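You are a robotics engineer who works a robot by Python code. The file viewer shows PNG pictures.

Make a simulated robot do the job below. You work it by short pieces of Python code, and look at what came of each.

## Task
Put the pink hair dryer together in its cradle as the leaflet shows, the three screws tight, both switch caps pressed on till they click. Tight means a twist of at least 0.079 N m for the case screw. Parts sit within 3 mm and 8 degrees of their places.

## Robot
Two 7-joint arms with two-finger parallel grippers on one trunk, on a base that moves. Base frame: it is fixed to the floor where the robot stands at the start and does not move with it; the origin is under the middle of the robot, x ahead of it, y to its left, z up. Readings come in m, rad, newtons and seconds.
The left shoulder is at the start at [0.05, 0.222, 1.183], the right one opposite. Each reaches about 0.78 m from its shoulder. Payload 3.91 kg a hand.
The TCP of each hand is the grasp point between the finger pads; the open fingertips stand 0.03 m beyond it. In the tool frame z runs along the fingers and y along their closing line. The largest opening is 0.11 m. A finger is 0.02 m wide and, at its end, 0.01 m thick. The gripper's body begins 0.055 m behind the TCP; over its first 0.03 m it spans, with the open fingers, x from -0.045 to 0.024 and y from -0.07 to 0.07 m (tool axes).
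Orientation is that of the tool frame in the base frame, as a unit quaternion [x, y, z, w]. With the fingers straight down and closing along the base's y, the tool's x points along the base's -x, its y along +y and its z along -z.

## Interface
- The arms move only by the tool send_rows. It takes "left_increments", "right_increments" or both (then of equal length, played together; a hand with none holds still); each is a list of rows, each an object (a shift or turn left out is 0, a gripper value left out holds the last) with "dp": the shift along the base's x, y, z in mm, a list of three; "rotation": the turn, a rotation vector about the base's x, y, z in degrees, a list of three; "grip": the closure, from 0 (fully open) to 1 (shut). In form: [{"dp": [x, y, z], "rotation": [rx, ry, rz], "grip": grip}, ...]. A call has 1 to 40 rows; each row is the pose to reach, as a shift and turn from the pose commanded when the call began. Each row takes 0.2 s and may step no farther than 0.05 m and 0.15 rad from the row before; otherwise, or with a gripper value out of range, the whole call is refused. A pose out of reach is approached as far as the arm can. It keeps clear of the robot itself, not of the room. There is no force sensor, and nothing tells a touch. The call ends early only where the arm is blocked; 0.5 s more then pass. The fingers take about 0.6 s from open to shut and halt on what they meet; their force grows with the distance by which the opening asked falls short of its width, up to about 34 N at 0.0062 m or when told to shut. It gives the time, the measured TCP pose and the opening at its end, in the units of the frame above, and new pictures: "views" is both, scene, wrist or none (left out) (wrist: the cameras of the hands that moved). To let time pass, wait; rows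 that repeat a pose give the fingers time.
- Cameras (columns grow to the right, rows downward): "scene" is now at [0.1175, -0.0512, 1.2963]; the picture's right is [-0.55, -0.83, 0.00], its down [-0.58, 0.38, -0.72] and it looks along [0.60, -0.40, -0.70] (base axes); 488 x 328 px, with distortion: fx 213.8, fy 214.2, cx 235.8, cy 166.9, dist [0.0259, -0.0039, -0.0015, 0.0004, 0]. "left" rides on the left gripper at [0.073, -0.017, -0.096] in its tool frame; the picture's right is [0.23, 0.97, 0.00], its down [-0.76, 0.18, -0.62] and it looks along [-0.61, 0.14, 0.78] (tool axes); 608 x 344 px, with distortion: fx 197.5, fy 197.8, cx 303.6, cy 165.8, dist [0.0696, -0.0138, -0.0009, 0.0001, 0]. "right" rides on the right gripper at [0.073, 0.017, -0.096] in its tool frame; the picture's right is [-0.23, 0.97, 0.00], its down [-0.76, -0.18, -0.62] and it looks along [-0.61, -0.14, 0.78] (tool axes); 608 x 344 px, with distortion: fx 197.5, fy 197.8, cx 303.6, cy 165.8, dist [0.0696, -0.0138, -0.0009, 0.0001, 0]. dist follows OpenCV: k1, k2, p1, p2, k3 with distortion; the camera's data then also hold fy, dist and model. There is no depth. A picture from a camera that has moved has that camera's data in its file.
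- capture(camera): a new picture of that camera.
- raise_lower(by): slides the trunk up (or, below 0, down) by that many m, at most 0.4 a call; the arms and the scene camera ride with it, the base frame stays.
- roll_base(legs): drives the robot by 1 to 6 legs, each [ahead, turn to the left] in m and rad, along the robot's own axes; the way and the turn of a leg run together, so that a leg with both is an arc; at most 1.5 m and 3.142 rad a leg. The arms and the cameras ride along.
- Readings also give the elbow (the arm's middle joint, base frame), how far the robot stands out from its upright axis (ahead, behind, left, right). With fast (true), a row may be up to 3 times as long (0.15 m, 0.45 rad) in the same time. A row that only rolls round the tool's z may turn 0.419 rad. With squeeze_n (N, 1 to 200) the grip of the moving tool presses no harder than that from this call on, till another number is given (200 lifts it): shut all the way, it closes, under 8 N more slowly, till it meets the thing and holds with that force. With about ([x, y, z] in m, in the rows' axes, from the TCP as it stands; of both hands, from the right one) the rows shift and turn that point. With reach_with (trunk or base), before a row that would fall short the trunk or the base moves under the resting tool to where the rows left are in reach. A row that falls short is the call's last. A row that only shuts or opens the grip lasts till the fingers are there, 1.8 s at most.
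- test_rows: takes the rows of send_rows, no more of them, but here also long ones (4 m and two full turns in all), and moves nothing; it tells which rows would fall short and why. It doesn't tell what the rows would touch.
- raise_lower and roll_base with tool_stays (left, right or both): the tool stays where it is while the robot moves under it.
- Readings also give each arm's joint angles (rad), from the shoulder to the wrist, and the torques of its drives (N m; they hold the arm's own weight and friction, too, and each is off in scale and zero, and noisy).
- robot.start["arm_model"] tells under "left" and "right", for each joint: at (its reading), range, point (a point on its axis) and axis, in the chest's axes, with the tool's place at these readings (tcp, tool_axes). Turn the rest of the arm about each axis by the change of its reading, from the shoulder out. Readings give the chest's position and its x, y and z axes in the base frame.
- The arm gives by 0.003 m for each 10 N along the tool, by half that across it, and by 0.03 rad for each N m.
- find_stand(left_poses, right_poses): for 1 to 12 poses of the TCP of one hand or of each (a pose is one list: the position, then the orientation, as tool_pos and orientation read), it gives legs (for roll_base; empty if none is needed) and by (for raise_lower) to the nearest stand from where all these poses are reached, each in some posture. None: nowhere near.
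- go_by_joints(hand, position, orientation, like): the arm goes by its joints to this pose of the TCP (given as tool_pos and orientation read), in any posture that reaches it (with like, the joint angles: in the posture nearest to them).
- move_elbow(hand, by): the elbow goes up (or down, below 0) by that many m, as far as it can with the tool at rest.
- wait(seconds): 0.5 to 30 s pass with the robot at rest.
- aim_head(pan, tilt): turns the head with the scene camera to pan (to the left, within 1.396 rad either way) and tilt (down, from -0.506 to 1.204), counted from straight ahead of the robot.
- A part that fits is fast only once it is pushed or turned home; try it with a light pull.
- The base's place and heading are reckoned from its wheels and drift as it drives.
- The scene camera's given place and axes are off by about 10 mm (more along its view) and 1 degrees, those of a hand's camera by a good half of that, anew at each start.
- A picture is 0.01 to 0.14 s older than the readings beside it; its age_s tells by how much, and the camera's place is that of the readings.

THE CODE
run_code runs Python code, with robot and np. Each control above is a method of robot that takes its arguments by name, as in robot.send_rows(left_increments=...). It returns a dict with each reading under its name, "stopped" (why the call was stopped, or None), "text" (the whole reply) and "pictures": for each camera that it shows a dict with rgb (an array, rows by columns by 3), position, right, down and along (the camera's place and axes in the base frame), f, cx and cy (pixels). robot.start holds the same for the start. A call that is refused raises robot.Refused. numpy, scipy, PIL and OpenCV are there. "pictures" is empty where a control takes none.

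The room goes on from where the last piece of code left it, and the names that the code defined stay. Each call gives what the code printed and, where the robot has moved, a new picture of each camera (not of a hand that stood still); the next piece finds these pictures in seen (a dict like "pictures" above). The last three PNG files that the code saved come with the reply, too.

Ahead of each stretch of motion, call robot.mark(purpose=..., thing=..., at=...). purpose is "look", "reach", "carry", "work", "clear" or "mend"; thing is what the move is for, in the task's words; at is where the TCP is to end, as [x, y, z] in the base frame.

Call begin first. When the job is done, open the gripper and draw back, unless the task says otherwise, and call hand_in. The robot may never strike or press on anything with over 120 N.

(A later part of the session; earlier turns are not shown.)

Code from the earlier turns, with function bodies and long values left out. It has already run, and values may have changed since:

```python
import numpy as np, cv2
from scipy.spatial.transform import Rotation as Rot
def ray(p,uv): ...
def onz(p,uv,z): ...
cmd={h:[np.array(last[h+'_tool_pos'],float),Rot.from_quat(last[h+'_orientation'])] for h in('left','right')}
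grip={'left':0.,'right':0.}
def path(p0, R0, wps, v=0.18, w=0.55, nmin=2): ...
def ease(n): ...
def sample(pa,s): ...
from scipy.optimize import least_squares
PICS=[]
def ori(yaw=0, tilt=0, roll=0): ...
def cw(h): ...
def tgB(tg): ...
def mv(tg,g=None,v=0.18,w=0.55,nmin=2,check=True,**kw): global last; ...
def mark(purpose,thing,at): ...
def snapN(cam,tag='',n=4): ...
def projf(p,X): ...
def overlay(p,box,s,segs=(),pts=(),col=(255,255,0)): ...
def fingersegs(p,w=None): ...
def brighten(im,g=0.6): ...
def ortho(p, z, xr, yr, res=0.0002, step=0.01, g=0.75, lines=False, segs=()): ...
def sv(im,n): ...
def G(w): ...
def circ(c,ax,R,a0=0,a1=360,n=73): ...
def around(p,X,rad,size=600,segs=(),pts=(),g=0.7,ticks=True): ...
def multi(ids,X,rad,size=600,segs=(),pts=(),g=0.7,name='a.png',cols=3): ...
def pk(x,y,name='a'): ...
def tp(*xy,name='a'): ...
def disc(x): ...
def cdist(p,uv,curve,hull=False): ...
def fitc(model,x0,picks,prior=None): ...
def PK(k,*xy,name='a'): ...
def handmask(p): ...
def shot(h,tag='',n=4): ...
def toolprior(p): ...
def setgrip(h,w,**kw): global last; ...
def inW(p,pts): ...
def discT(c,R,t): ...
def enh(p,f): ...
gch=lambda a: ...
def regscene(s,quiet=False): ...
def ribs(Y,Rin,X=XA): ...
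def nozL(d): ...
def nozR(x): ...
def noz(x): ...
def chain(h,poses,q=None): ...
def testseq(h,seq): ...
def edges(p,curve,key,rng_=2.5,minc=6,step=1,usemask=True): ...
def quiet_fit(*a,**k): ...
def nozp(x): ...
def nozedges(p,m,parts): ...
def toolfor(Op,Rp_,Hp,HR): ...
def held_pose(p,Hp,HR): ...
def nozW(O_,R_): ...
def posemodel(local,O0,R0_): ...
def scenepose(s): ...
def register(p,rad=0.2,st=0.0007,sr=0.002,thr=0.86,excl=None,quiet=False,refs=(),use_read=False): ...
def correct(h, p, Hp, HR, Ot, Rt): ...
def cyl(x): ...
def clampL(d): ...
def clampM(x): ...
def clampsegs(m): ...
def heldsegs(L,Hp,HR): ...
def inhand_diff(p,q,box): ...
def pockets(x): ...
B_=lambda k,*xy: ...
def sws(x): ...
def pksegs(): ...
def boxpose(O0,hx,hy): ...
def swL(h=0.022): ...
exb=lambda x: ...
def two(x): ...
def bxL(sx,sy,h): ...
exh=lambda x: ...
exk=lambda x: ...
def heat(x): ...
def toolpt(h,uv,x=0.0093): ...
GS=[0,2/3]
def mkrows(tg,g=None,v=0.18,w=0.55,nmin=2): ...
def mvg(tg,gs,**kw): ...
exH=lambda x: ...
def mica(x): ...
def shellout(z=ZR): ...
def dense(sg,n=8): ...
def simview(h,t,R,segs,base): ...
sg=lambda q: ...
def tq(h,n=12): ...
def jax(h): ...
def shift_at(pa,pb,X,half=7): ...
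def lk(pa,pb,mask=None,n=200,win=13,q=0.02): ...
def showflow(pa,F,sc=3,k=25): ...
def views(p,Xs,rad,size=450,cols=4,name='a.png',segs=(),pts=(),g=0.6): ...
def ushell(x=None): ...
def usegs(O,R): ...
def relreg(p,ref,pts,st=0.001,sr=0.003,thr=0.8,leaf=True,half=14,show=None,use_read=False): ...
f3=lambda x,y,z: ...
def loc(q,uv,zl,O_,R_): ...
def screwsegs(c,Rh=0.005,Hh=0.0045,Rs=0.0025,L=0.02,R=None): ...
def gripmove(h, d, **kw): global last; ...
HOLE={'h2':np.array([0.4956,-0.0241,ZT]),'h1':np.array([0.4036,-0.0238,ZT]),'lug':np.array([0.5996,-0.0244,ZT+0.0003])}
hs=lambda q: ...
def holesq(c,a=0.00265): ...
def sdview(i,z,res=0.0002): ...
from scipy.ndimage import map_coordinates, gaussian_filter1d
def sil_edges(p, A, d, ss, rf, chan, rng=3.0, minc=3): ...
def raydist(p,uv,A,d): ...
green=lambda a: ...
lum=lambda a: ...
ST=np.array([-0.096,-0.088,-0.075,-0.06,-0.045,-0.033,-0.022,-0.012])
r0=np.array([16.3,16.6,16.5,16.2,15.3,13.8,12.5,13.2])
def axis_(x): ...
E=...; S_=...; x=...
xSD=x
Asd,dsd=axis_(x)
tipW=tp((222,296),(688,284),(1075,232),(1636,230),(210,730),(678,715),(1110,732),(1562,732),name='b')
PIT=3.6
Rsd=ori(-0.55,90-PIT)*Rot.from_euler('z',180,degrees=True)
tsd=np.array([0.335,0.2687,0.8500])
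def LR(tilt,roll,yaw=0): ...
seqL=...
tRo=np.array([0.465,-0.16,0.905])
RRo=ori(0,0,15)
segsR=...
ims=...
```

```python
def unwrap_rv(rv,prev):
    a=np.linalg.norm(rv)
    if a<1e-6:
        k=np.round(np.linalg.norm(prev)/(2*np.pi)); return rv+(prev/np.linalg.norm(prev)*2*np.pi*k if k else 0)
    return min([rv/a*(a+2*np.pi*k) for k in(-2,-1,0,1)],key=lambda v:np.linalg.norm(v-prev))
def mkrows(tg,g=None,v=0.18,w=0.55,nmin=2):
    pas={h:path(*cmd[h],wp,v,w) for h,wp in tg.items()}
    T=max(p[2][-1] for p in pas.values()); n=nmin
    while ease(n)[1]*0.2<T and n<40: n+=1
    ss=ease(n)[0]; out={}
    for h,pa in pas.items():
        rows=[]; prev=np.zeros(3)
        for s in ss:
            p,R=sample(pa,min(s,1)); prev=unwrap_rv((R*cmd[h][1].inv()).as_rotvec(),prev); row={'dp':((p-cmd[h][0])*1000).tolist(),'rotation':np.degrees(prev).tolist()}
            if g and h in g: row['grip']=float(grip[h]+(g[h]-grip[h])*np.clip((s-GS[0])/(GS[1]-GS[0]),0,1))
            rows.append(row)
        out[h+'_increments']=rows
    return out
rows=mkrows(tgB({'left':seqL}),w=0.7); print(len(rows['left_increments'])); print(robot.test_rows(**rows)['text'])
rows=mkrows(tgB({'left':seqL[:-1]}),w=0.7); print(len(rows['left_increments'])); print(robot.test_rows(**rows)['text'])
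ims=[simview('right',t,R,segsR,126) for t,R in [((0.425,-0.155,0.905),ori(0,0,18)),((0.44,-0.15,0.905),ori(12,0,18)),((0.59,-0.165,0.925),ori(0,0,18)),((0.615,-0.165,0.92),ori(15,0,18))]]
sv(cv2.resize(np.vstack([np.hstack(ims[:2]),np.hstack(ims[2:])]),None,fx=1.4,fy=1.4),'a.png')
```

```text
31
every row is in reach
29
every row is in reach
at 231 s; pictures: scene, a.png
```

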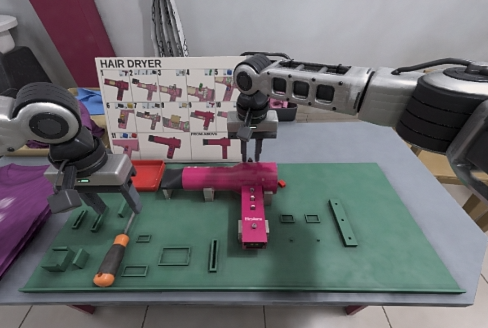

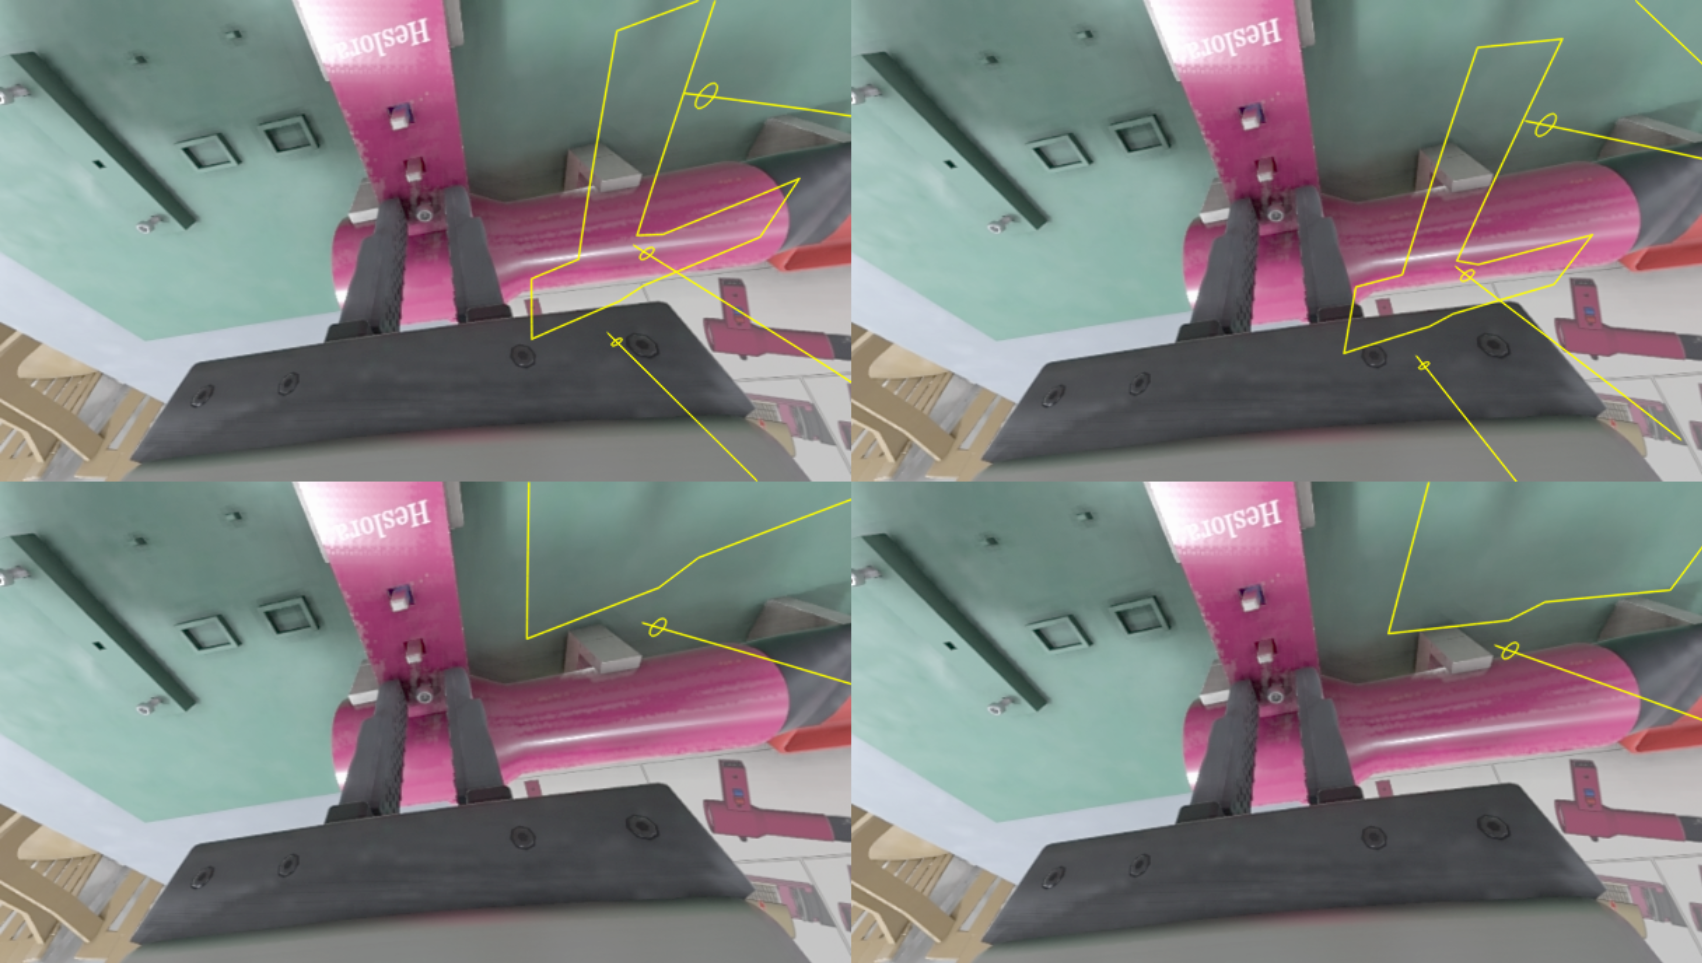

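```python
multi([45,64,71,77,87,37],(0.33,0.235,0.835),0.05,600)
```

```text
at 231 s; pictures: a.png
```

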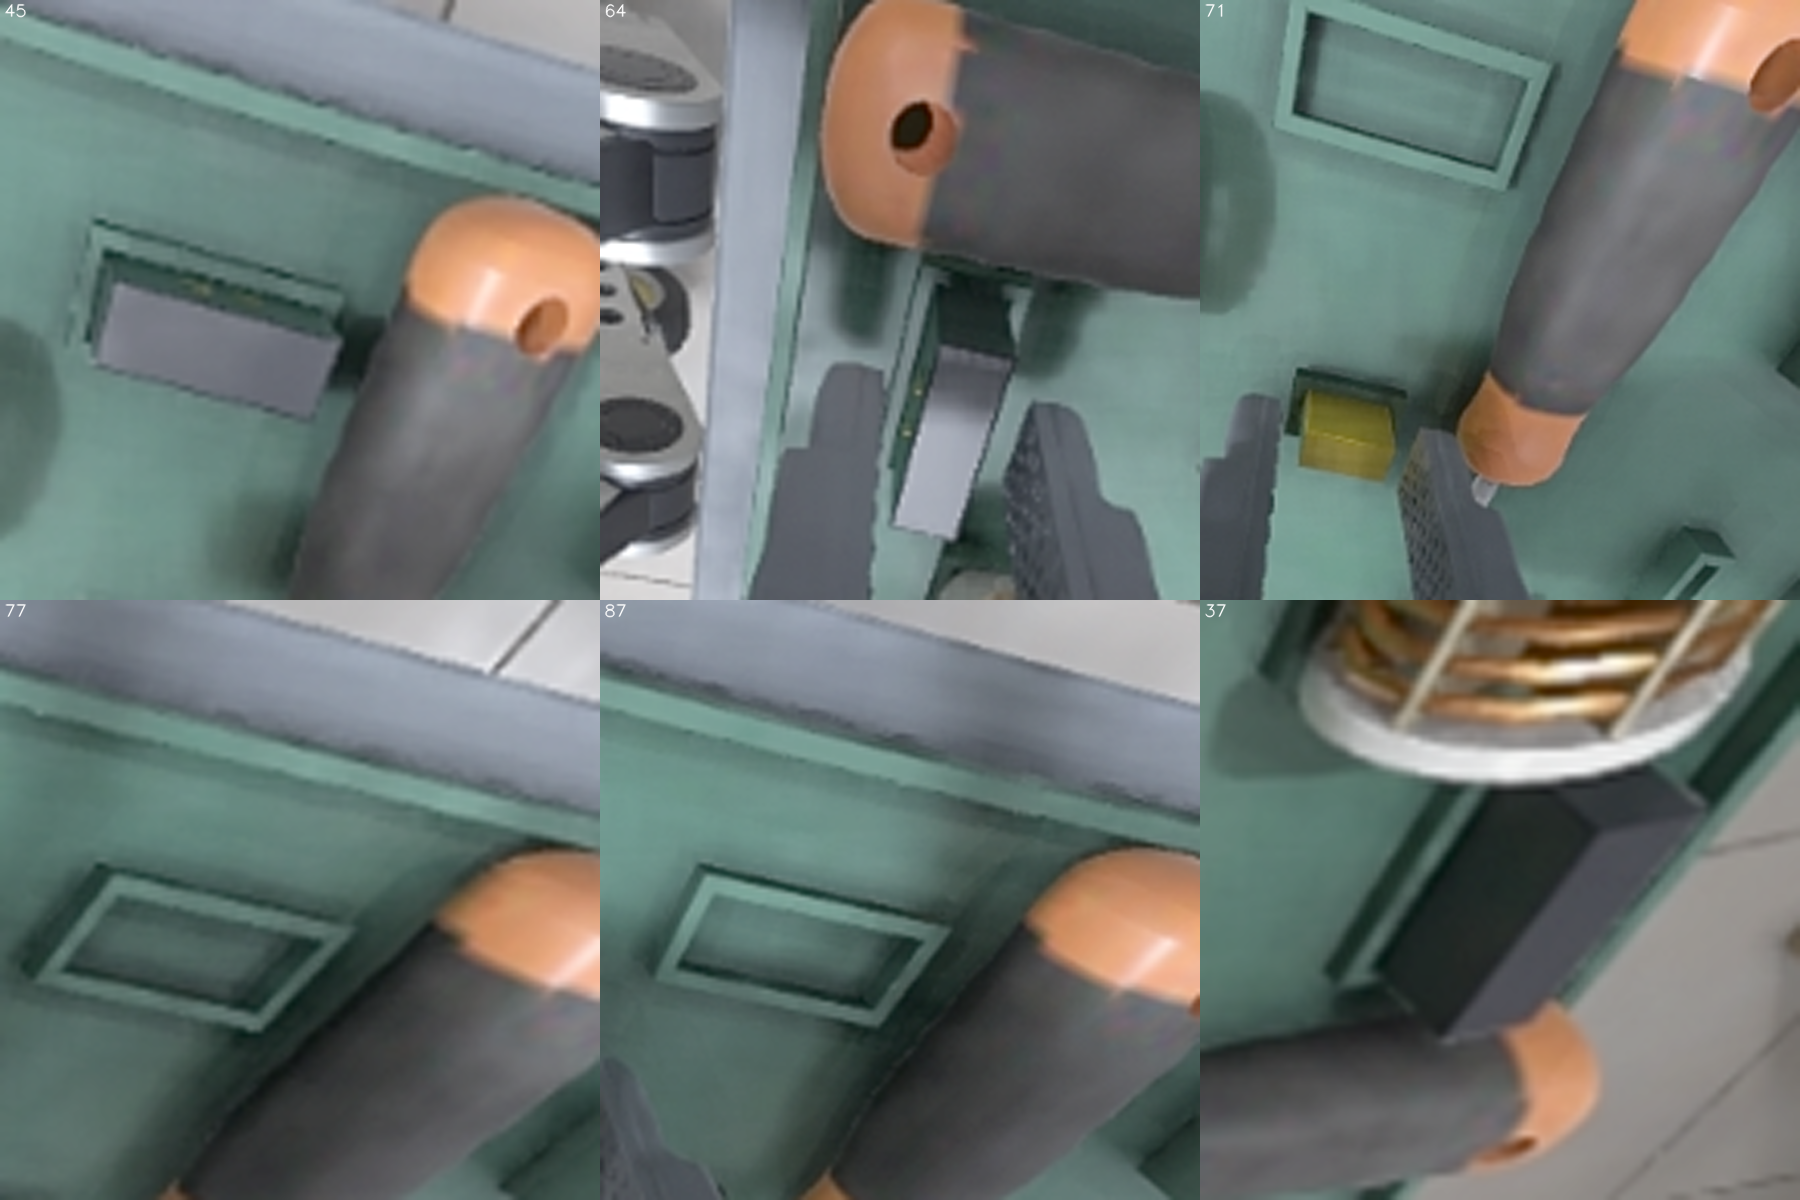

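```python
tp((1552,63),(355,930),(950,929),(343,297))
tp((1507,189),(256,1032),(878,1026))
tp((1276,128),(34,980),(657,978))
# lip top edges and table edge as lines along Y
def linefit(picks,x0):
    m=lambda x:{'l':np.linspace((x[0]/1e3,0.05,x[1]/1e3),(x[0]/1e3,0.40,x[1]/1e3),60)}
    return fitc(m,x0,PK('l',*picks),[30,30])
linefit([(100,45),(300,103),(500,160),(100,695),(300,750),(500,807),(700,688),(900,740),(1100,795),(793,200),(770,450)],[307,840])
linefit([(100,68),(300,127),(500,184),(100,722),(300,777),(700,718),(900,770),(1100,825),(806,260),(789,420)],[311,840])
linefit([(400,12),(550,57),(300,617),(500,675),(950,630),(1150,687),(718,200),(700,500)],[294,830])
```

```text
[332.1 244.6 838.7] [[-0.9, -0.6], [-0.5, 0.2], [-0.1, 0.6], [0.9, -0.4]]
[353.4 246.1 837.1] [[-0.3, 0.4], [0.1, -0.3], [0.1, 0.2]]
[353.1 197.1 837. ] [[0.4, -0.9], [-0.2, 0.2], [-0.3, 0.3]]
fit [308.1  822.71] sd [0.13 1.88] 
 res px [ 1.   0.4  0.2  0.2  1.2  2.6 -2.1 -1.8 -0.2 -2.1 -0.1]
fit [311.36 827.66] sd [0.13 2.01] 
 res px [ 0.3  0.  -0.   0.2  1.3 -1.5 -0.9  0.9 -0.9  0.3]
fit [291.84 815.88] sd [0.13 1.51] 
 res px [ 1.9  1.7 -0.3  0.6 -1.3 -0.3 -0.3 -0.1]
at 231 s; pictures: none, as the robot has not moved
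```

```python
tRo=np.array([0.43,-0.155,0.905]); RRo=ori(0,0,18)
tc,Rc=cw('right')
mark('clear','case screw',tRo)
mv({'right':[(tc+[0,0,0.035],Rc,0.08),(np.array([0.56,-0.13,0.972]),ori(0,0,8)),(np.array([0.46,-0.158,0.93]),RRo),(tRo,RRo,0.1)]})
pr=shot('right','watch screws')
tsd=np.array([0.334,0.2687,0.8506])
mark('reach','screwdriver',tsd)
seqL=[(np.array([0.45,0.28,0.965]),LR(15,55)),(np.array([0.465,0.31,0.955]),LR(40,115)),(np.array([0.45,0.32,0.945]),LR(65,165)),(np.array([0.39,0.30,0.93]),LR(82,180)),(np.array([0.338,0.271,0.905]),Rsd),(tsd+[0,0,0.035],Rsd,0.08)]
mv({'left':seqL},g={'left':G(0.047)},w=0.65)
p=shot('left','over screwdriver')
def sdsegs(A,d):
    S=np.r_[-0.103,ST,-0.004]; Rr=np.r_[8,xSD[5:],12]/1e3
    return [circ(A+d*s,d,r,n=37) for s,r in zip(S[[1,3,5,8]],Rr[[1,3,5,8]])]+[np.linspace(A,A+d*0.1008,12)]
Asd,dsd=axis_([267.85,845.0,-0.55,3.6])
q=dict(p); q['rgb']=brighten(p['rgb']); sv(overlay(q,(0,0,608,344),3,sdsegs(Asd,dsd)+[np.linspace((0.293,0.1,0.83),(0.293,0.4,0.83),30)]+fingersegs(p,0.047)),'a.png')
q=dict(pr); q['rgb']=brighten(pr['rgb']); sv(overlay(q,(0,0,608,344),3,[]),'b.png')
```

```text
t 234.1 stopped None
  right [ 0.4279 -0.1543  0.9034] err mm [-2.1  0.7 -1.6] deg [-0.1   0.04  0.13] w 0.0223 
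    q [1.253, 1.002, -1.55, 2.108, 1.442, -1.169, 1.084] tq [9.32, 1.52, 5.28, 0.88, 0.24, 0.36, -0.06]
pic 138 right watch screws
t 240.8 stopped None
  left [0.3336 0.2693 0.887 ] err mm [-0.4  0.6  1.4] deg [-0.2   0.37 -0.  ] w 0.0466 
    q [0.593, 1.22, -2.133, 2.258, -1.367, -1.644, -0.965] tq [2.01, 5.06, 0.74, 4.06, -0.67, -0.6, 0.04]
pic 139 left over screwdriver
at 241 s; pictures: scene, right, left, a.png, b.png
```

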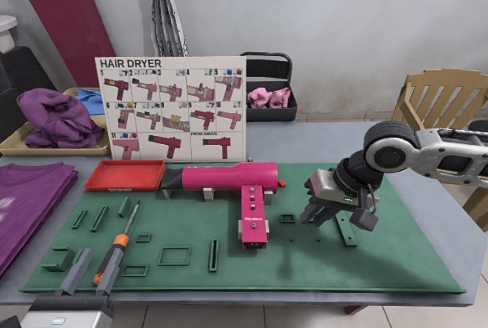

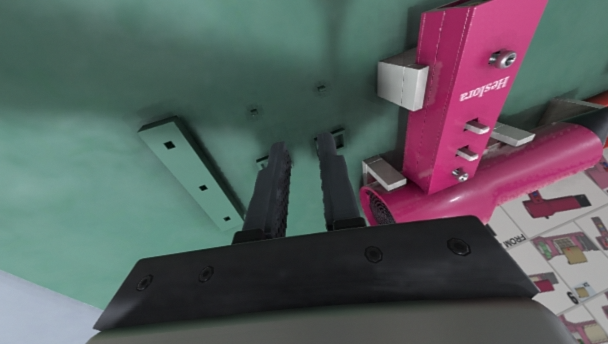

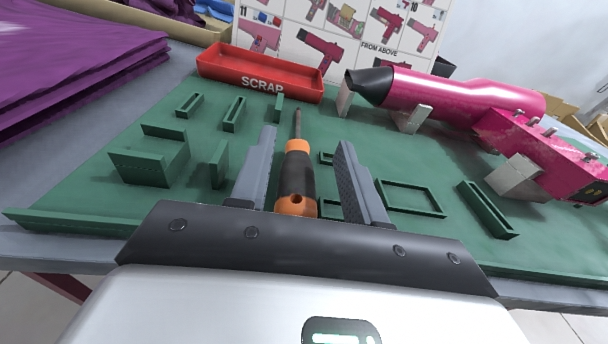

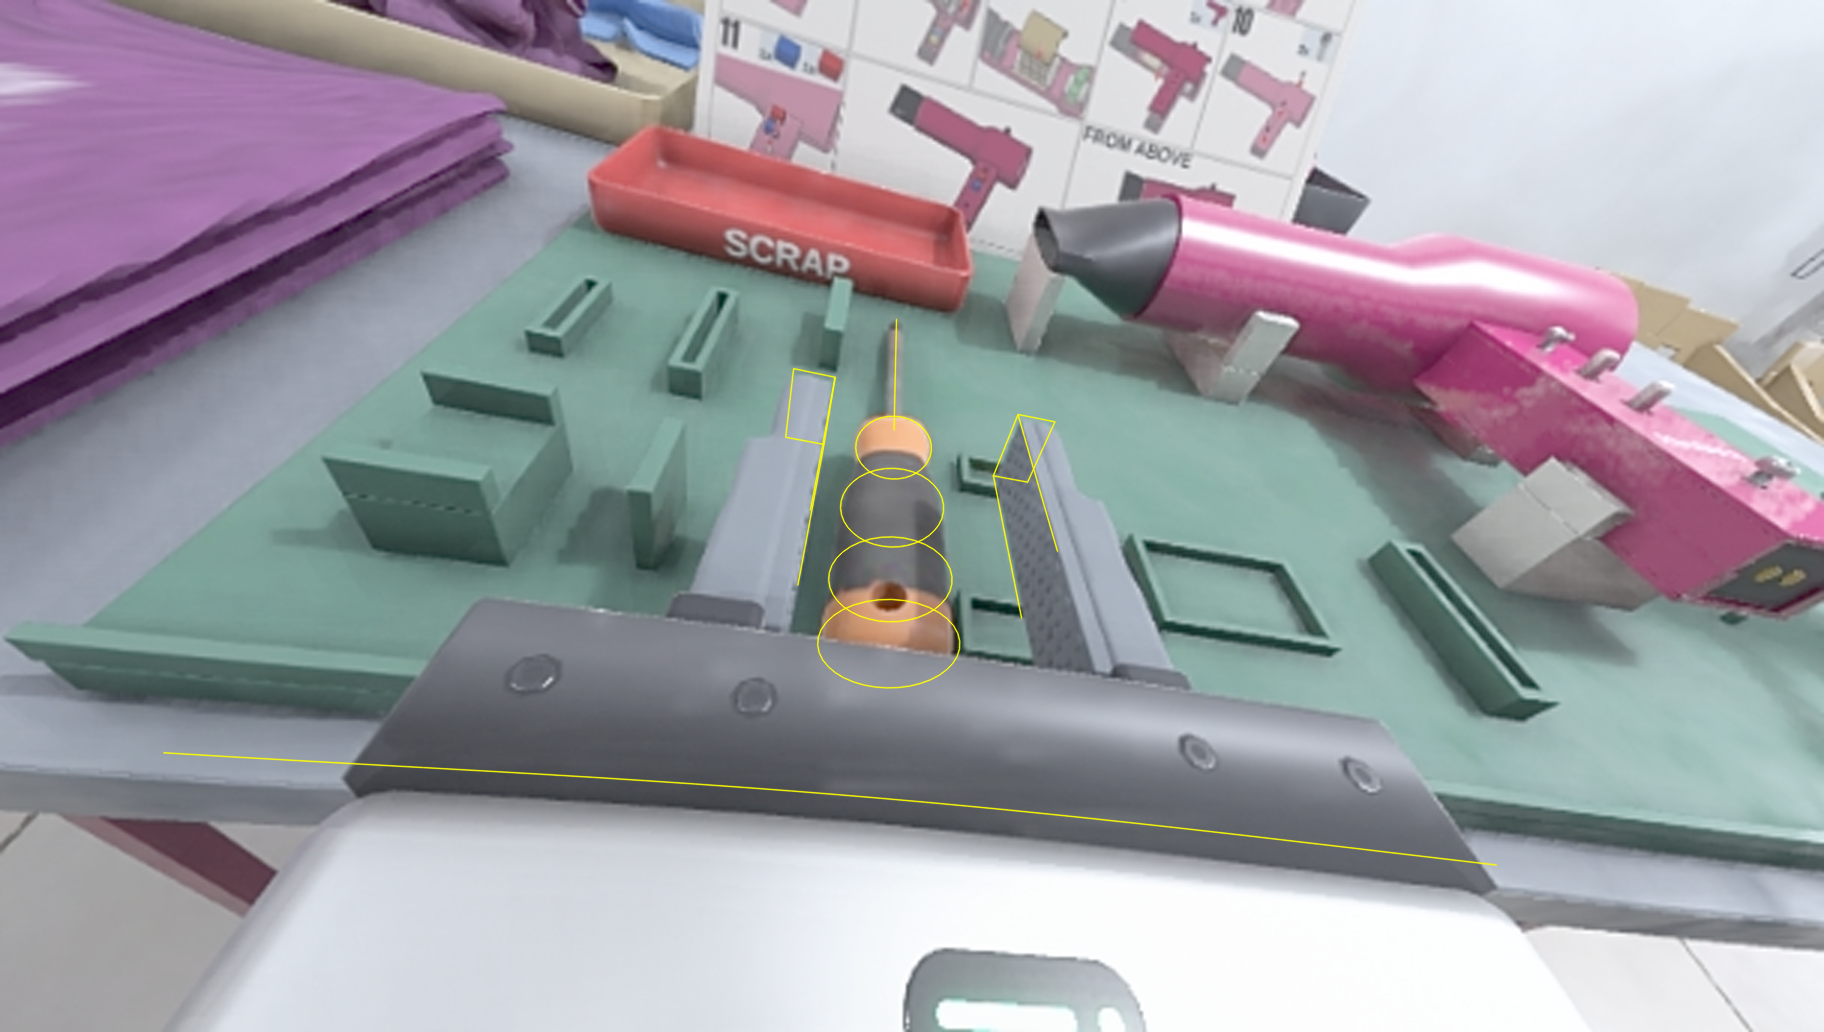

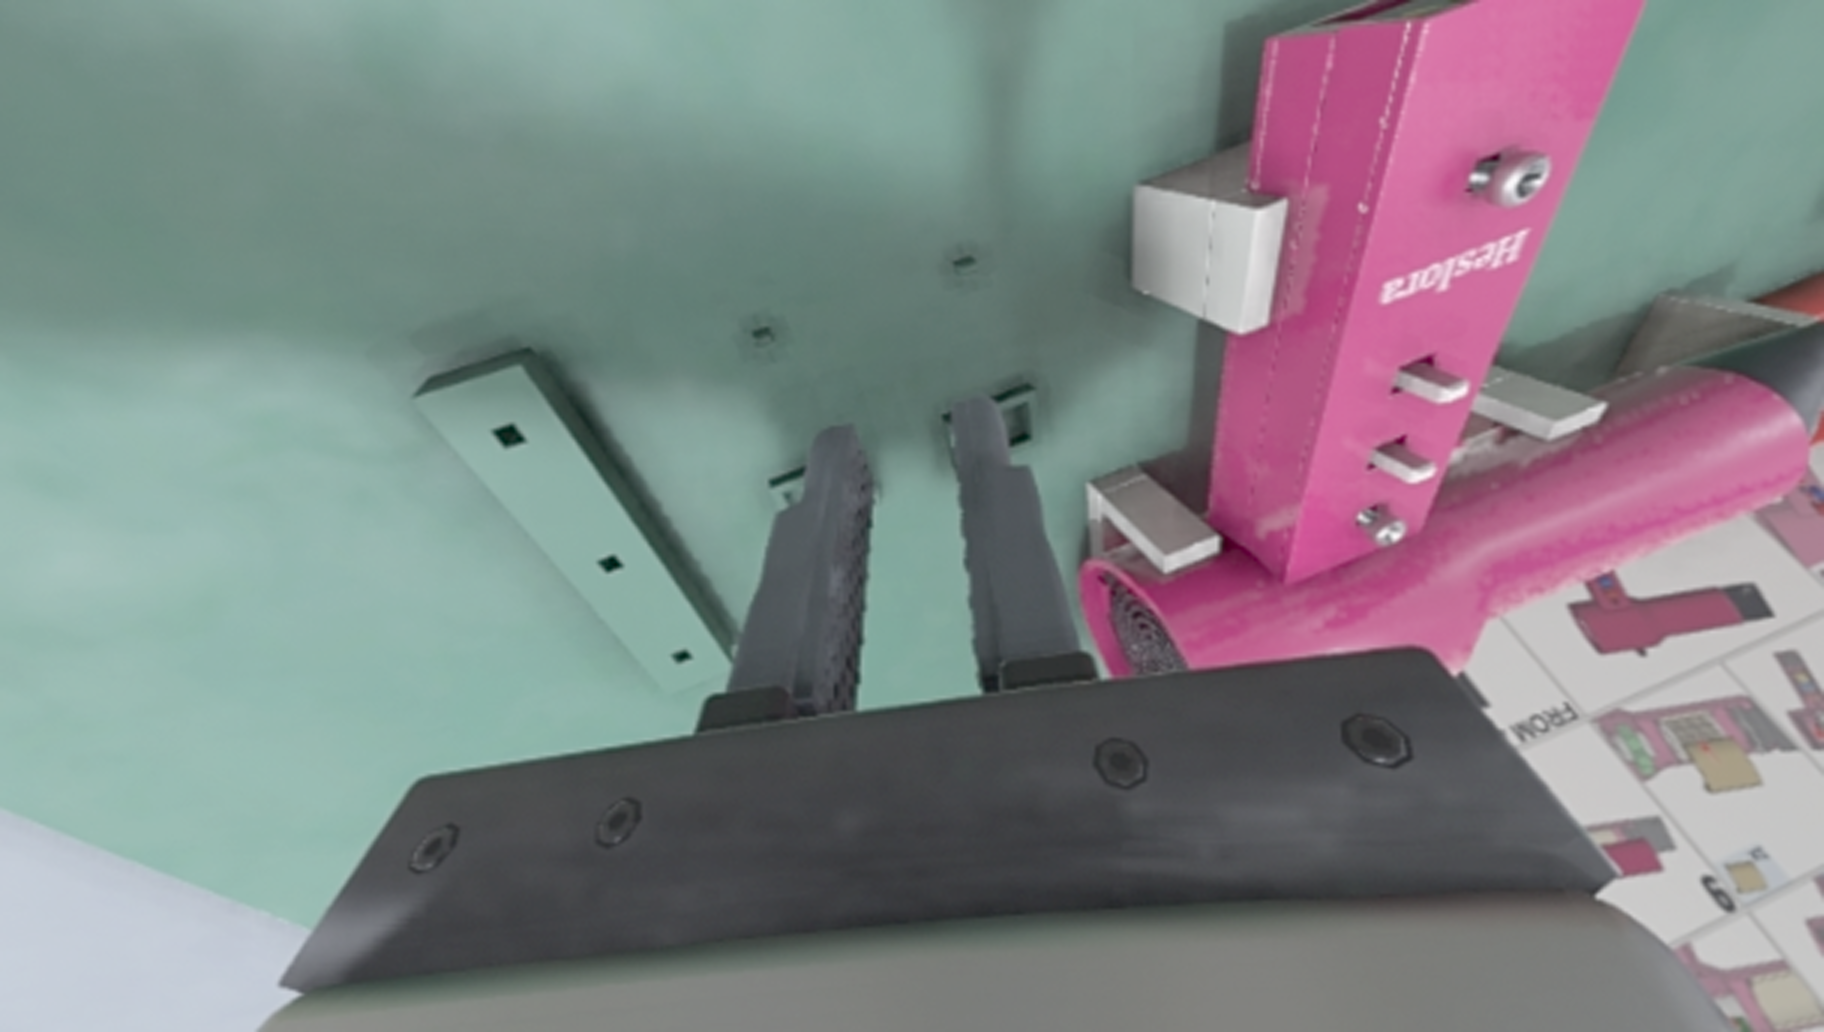

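```python
def P3(k,q,*xy): return [(k,(q,((x+.5)/3-.5,(y+.5)/3-.5))) for x,y in xy]
m=lambda x:{'l':np.linspace((x[0]/1e3,-0.05,x[1]/1e3),(x[0]/1e3,0.45,x[1]/1e3),80)}
multi([45,64,71,77,87,37],(0.33,0.235,0.835),0.05,600,name='c.png')
fitc(m,[308,840],PK('l',(100,45),(300,103),(500,160),(100,695),(300,750),(500,807),(700,688),(900,740),(1100,795),(793,200),(770,450),name='c')+P3('l',p,(100,645),(250,659),(400,676),(1550,808),(1750,830)),[30,30])
fitc(m,[294,828],PK('l',(400,12),(550,57),(300,617),(500,675),(950,630),(1150,687),(718,200),(700,500),name='c')+P3('l',p,(50,772),(200,780),(320,788),(1600,897),(1750,915)),[30,30])
for xy in [(50,772),(320,788),(1600,897)]: print(onz(p,P3('l',p,xy)[0][1][1],0.827))
register(p,rad=0.0,st=0.001,sr=0.003)
sv(overlay({**p,'rgb':brighten(p['rgb'])},(220,80,400,240),7,sdsegs(Asd,dsd)),'a.png')
```

```text
fit [307.72 837.37] sd [0.11 0.39] 
 res px [ 1.1  0.5  0.3 -0.9  0.1  1.6 -4.1 -3.7 -2.  -0.1  1.5  1.7  1.4 -0.1 -1.5 -0.4]
fit [292.1 819.1] sd [0.1  0.38] 
 res px [ 1.7  1.6 -0.7  0.3 -1.7 -0.7  0.1  0.2  0.4  0.7 -0.  -0.5 -1.4]
[0.2896 0.4152 0.827 ]
[0.2893 0.3745 0.827 ]
[0.289  0.0686 0.827 ]
too few landmarks 0
at 241 s; pictures: c.png, a.png
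```

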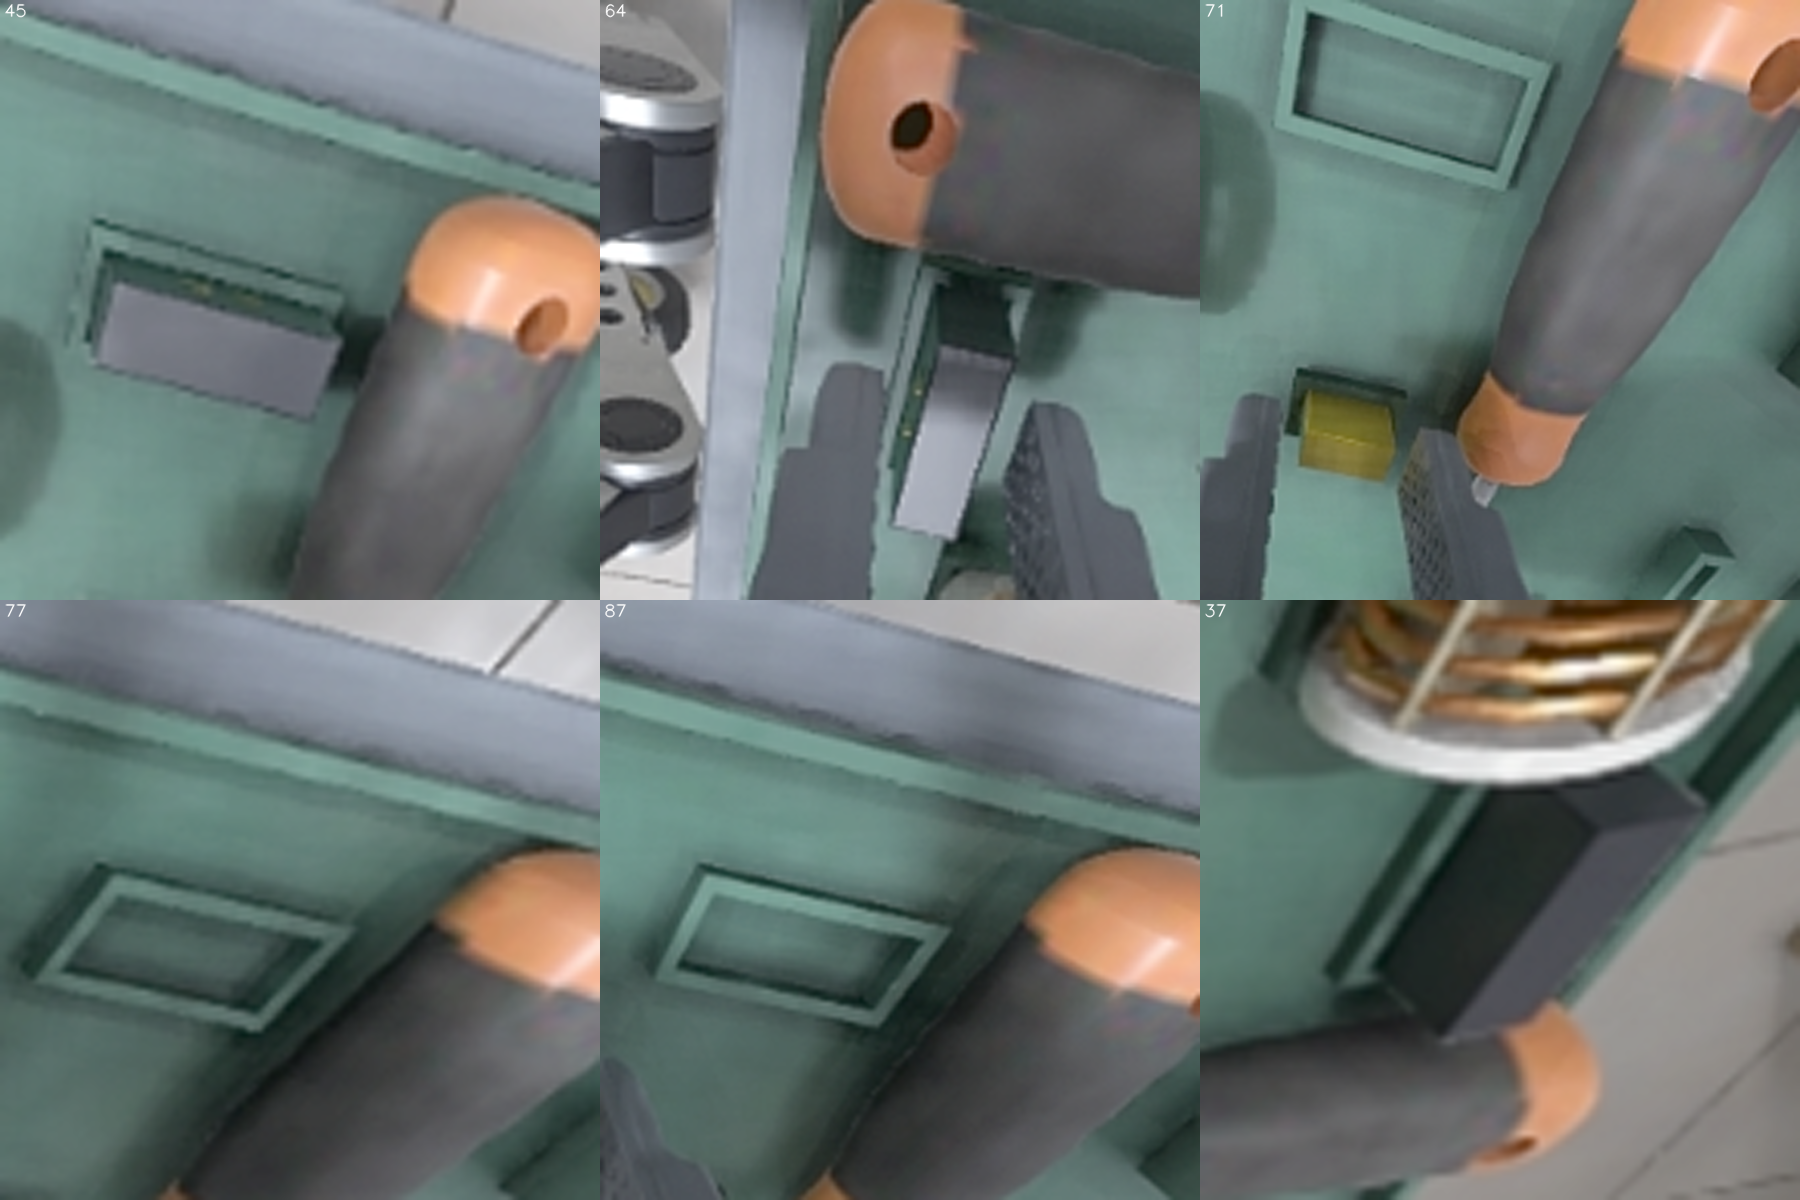

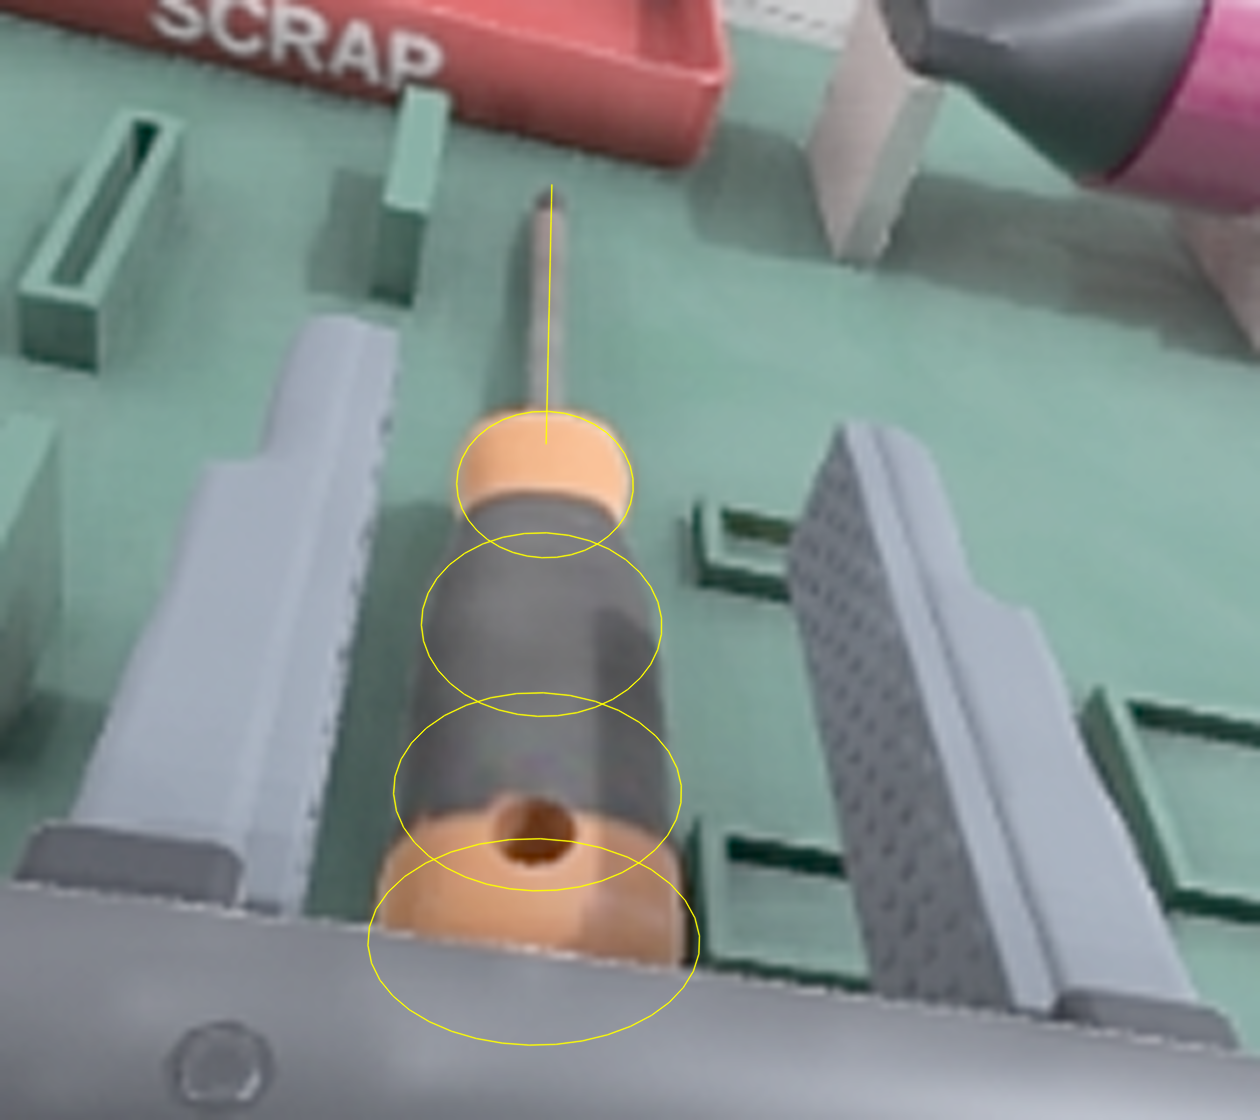

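```python
tsd=np.array([0.334,0.2689,0.8504])
mv({'left':[(tsd+[0,0,0.008],Rsd,0.06),(tsd,Rsd,0.02)]})
p=shot('left','at screwdriver')
sv(overlay({**p,'rgb':brighten(p['rgb'])},(220,60,400,220),7,sdsegs(Asd,dsd)+fingersegs(p,0.047)),'a.png')
s=snapN('scene','at screwdriver'); sv(cv2.resize(brighten(s['rgb'][190:328,20:190]),None,fx=7,fy=7,interpolation=cv2.INTER_CUBIC),'b.png')
```

```text
t 242.5 stopped None
  left [0.3345 0.2692 0.8516] err mm [0.5 0.3 1.2] deg [-0.13  0.54  0.08] w 0.0466 
    q [0.546, 1.131, -2.114, 2.119, -1.349, -1.669, -0.906] tq [1.78, 4.72, 0.8, 3.4, -0.66, -0.74, 0.08]
pic 140 left at screwdriver
pic 141 scene at screwdriver
at 242 s; pictures: scene, left, a.png, b.png
```

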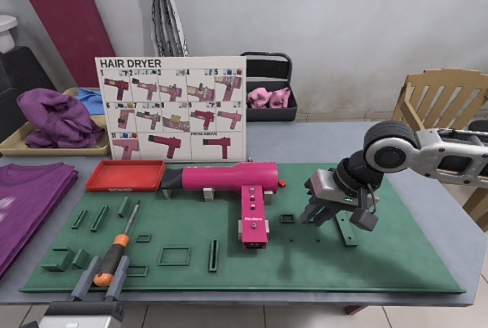

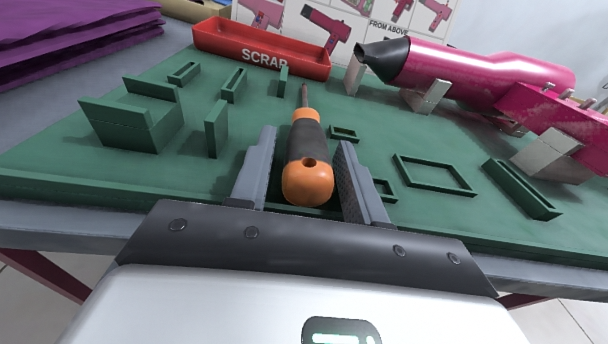

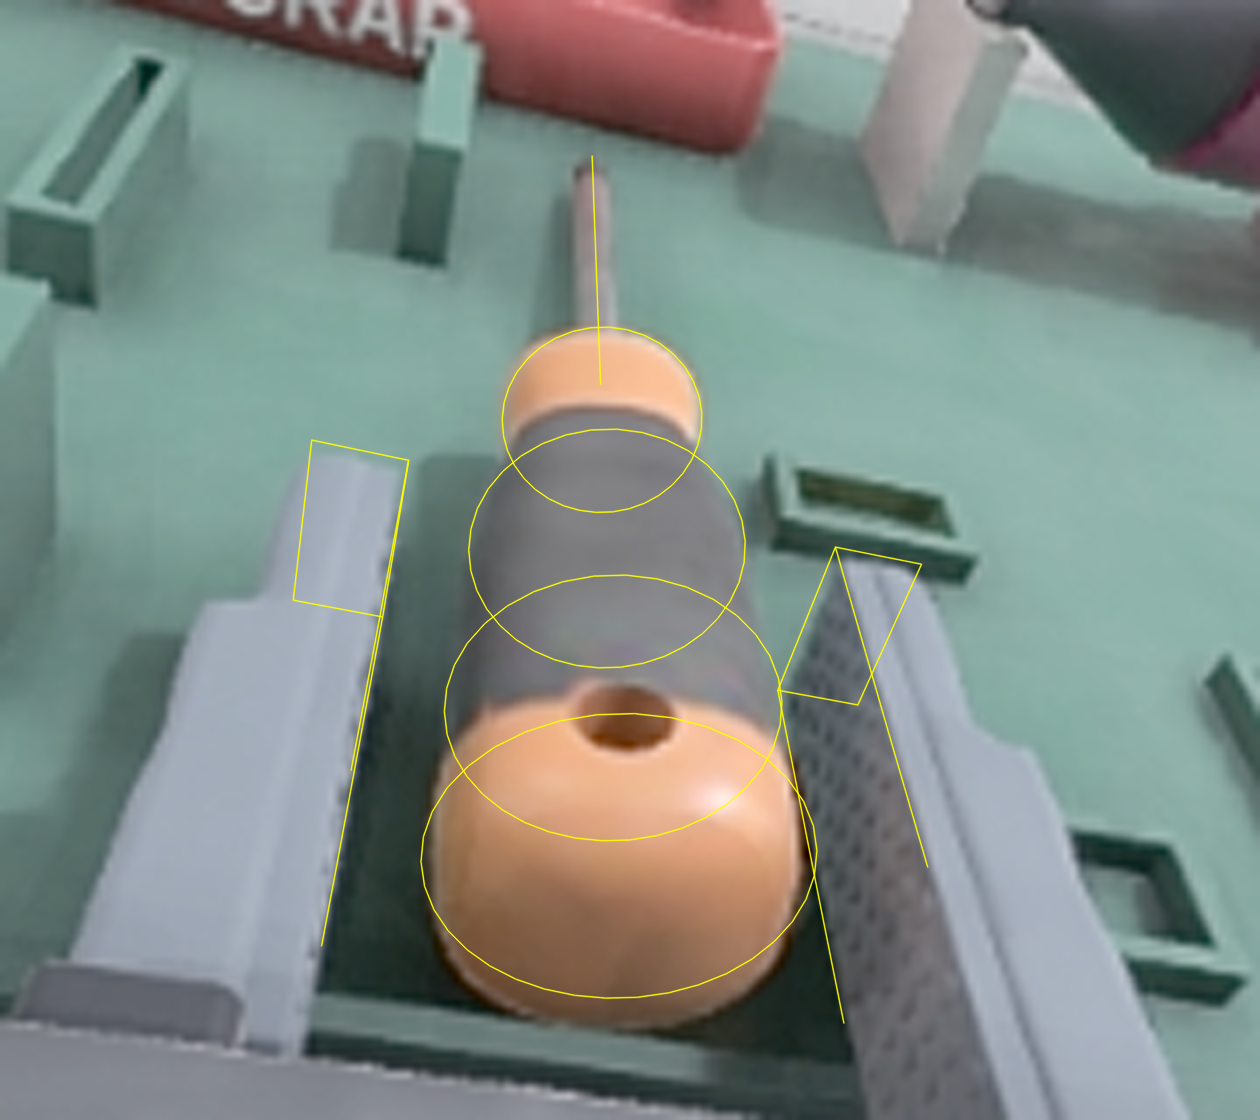

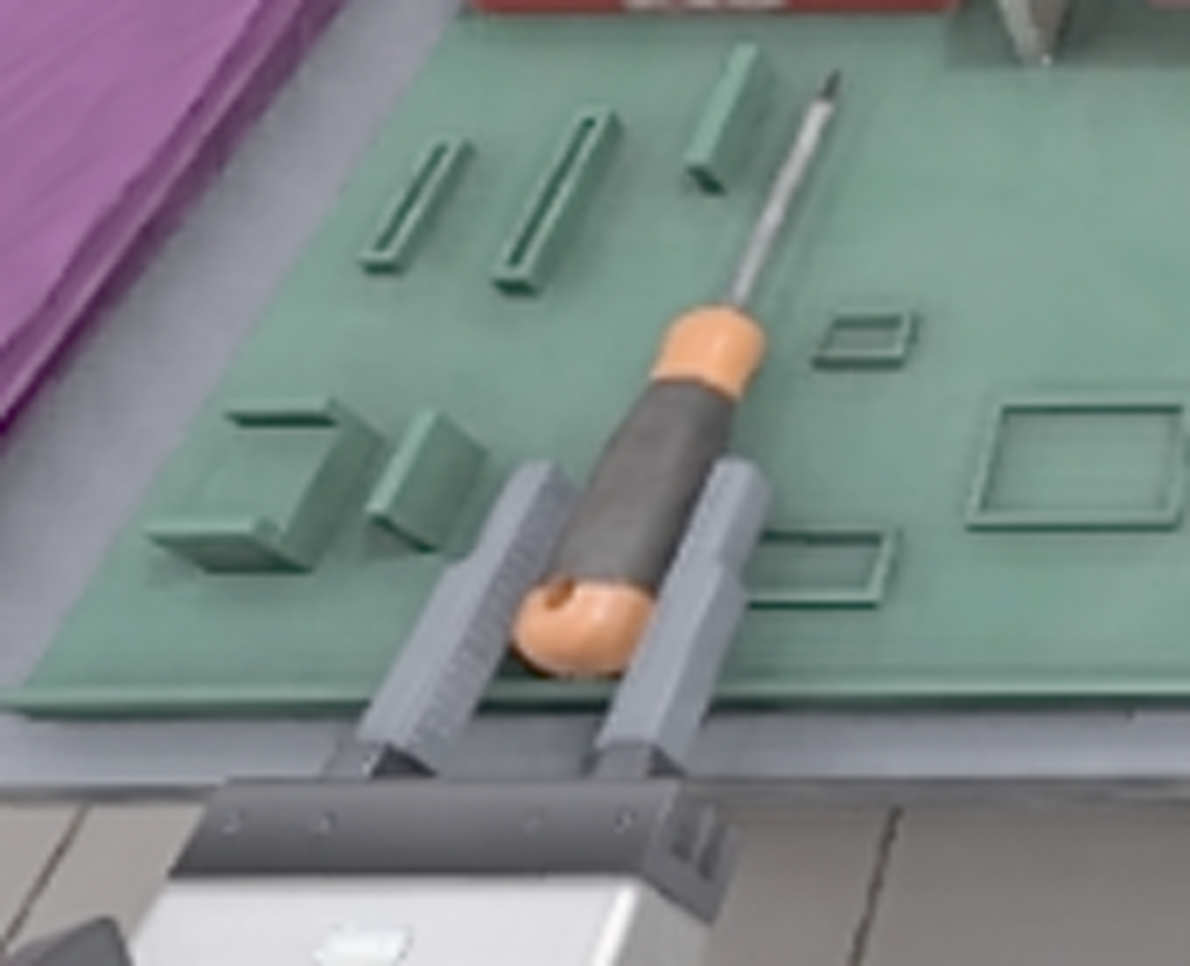

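```python
setgrip('left',None,squeeze_n=200)
pg=shot('left','screwdriver gripped'); PSD=pg
t0,R0=pg['T']; TIP=R0.inv().apply(Asd+dsd*0.1008-t0); DAX=R0.inv().apply(dsd); print(TIP,DAX)
sv(overlay({**pg,'rgb':brighten(pg['rgb'])},(220,60,400,220),7,sdsegs(Asd,dsd)),'a.png')
LT_=0.182
def tipw(tip,tilt,yaw,roll): 
    R=LR(tilt,roll,yaw); return (np.array(tip)-R.apply([0,0,LT_]),R)
seqC=[(tsd+[0,0,0.04],Rsd,0.08),tipw((0.545,0.285,0.915),84,-3,180),tipw((0.58,0.27,0.915),65,-20,160),tipw((0.54,0.24,0.945),40,-30,110),tipw((0.47,0.12,0.95),15,-40,30),tipw((0.415,0.0,0.945),2,-40,-35),tipw((0.4036,-0.024,0.925),0,0,0)]
chain('left',[a[:2] for a in seqC])
rows=mkrows(tgB({'left':seqC}),w=0.65); print(len(rows['left_increments'])); print(robot.test_rows(**rows)['text'])
```

```text
t 243.0 stopped None
  left [0.3345 0.2692 0.8515] err mm [0.5 0.3 1.1] deg [-0.21  0.53  0.16] w 0.0328 
    q [0.546, 1.131, -2.114, 2.119, -1.349, -1.669, -0.904] tq [2.04, 5.13, 0.91, 3.74, -0.87, -0.68, 0.02]
pic 142 left screwdriver gripped
[0.0005 0.0007 0.1822] [0.006  0.0017 1.    ]
[0.334 0.269 0.89 ] [ 0.59  1.23 -2.12  2.27 -1.37 -1.63 -0.97] err 0.0000 margin 0.25
[0.364 0.294 0.934] [ 0.7   1.49 -2.04  2.4  -1.31 -1.34 -0.92] err 0.0000 margin 0.11
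[0.425 0.326 0.992] [ 0.81  1.9  -1.48  2.42 -0.8  -0.29 -0.63] err 0.0001 margin 0.09
[0.439 0.298 1.084] [ 0.08  2.5  -0.39  2.36 -0.1   0.21  0.24] err 0.0001 margin 0.07
[0.434 0.15  1.126] [-0.33  2.55  0.61  2.17 -0.81  0.89  2.83] err 0.0002 margin 0.02
[0.41  0.004 1.127] [-0.39  2.55  0.46  2.3   0.05  0.44  2.98] err 0.1664 margin 0.02
[ 0.404 -0.024  1.107] [-0.5   2.55  0.53  2.4   0.21  0.19  2.98] err 0.1827 margin 0.02
37
left hand would fall short: row 32, 33, 34, 35, 36, 37 (row 32: joint 2 at its end (1 is at the shoulder); short by 0.017 m and 0.14 rad; another posture of the arm reaches the last pose; with reach_with the robot looks for a place from which the rows are in reach)
at 243 s; pictures: scene, left, a.png
```

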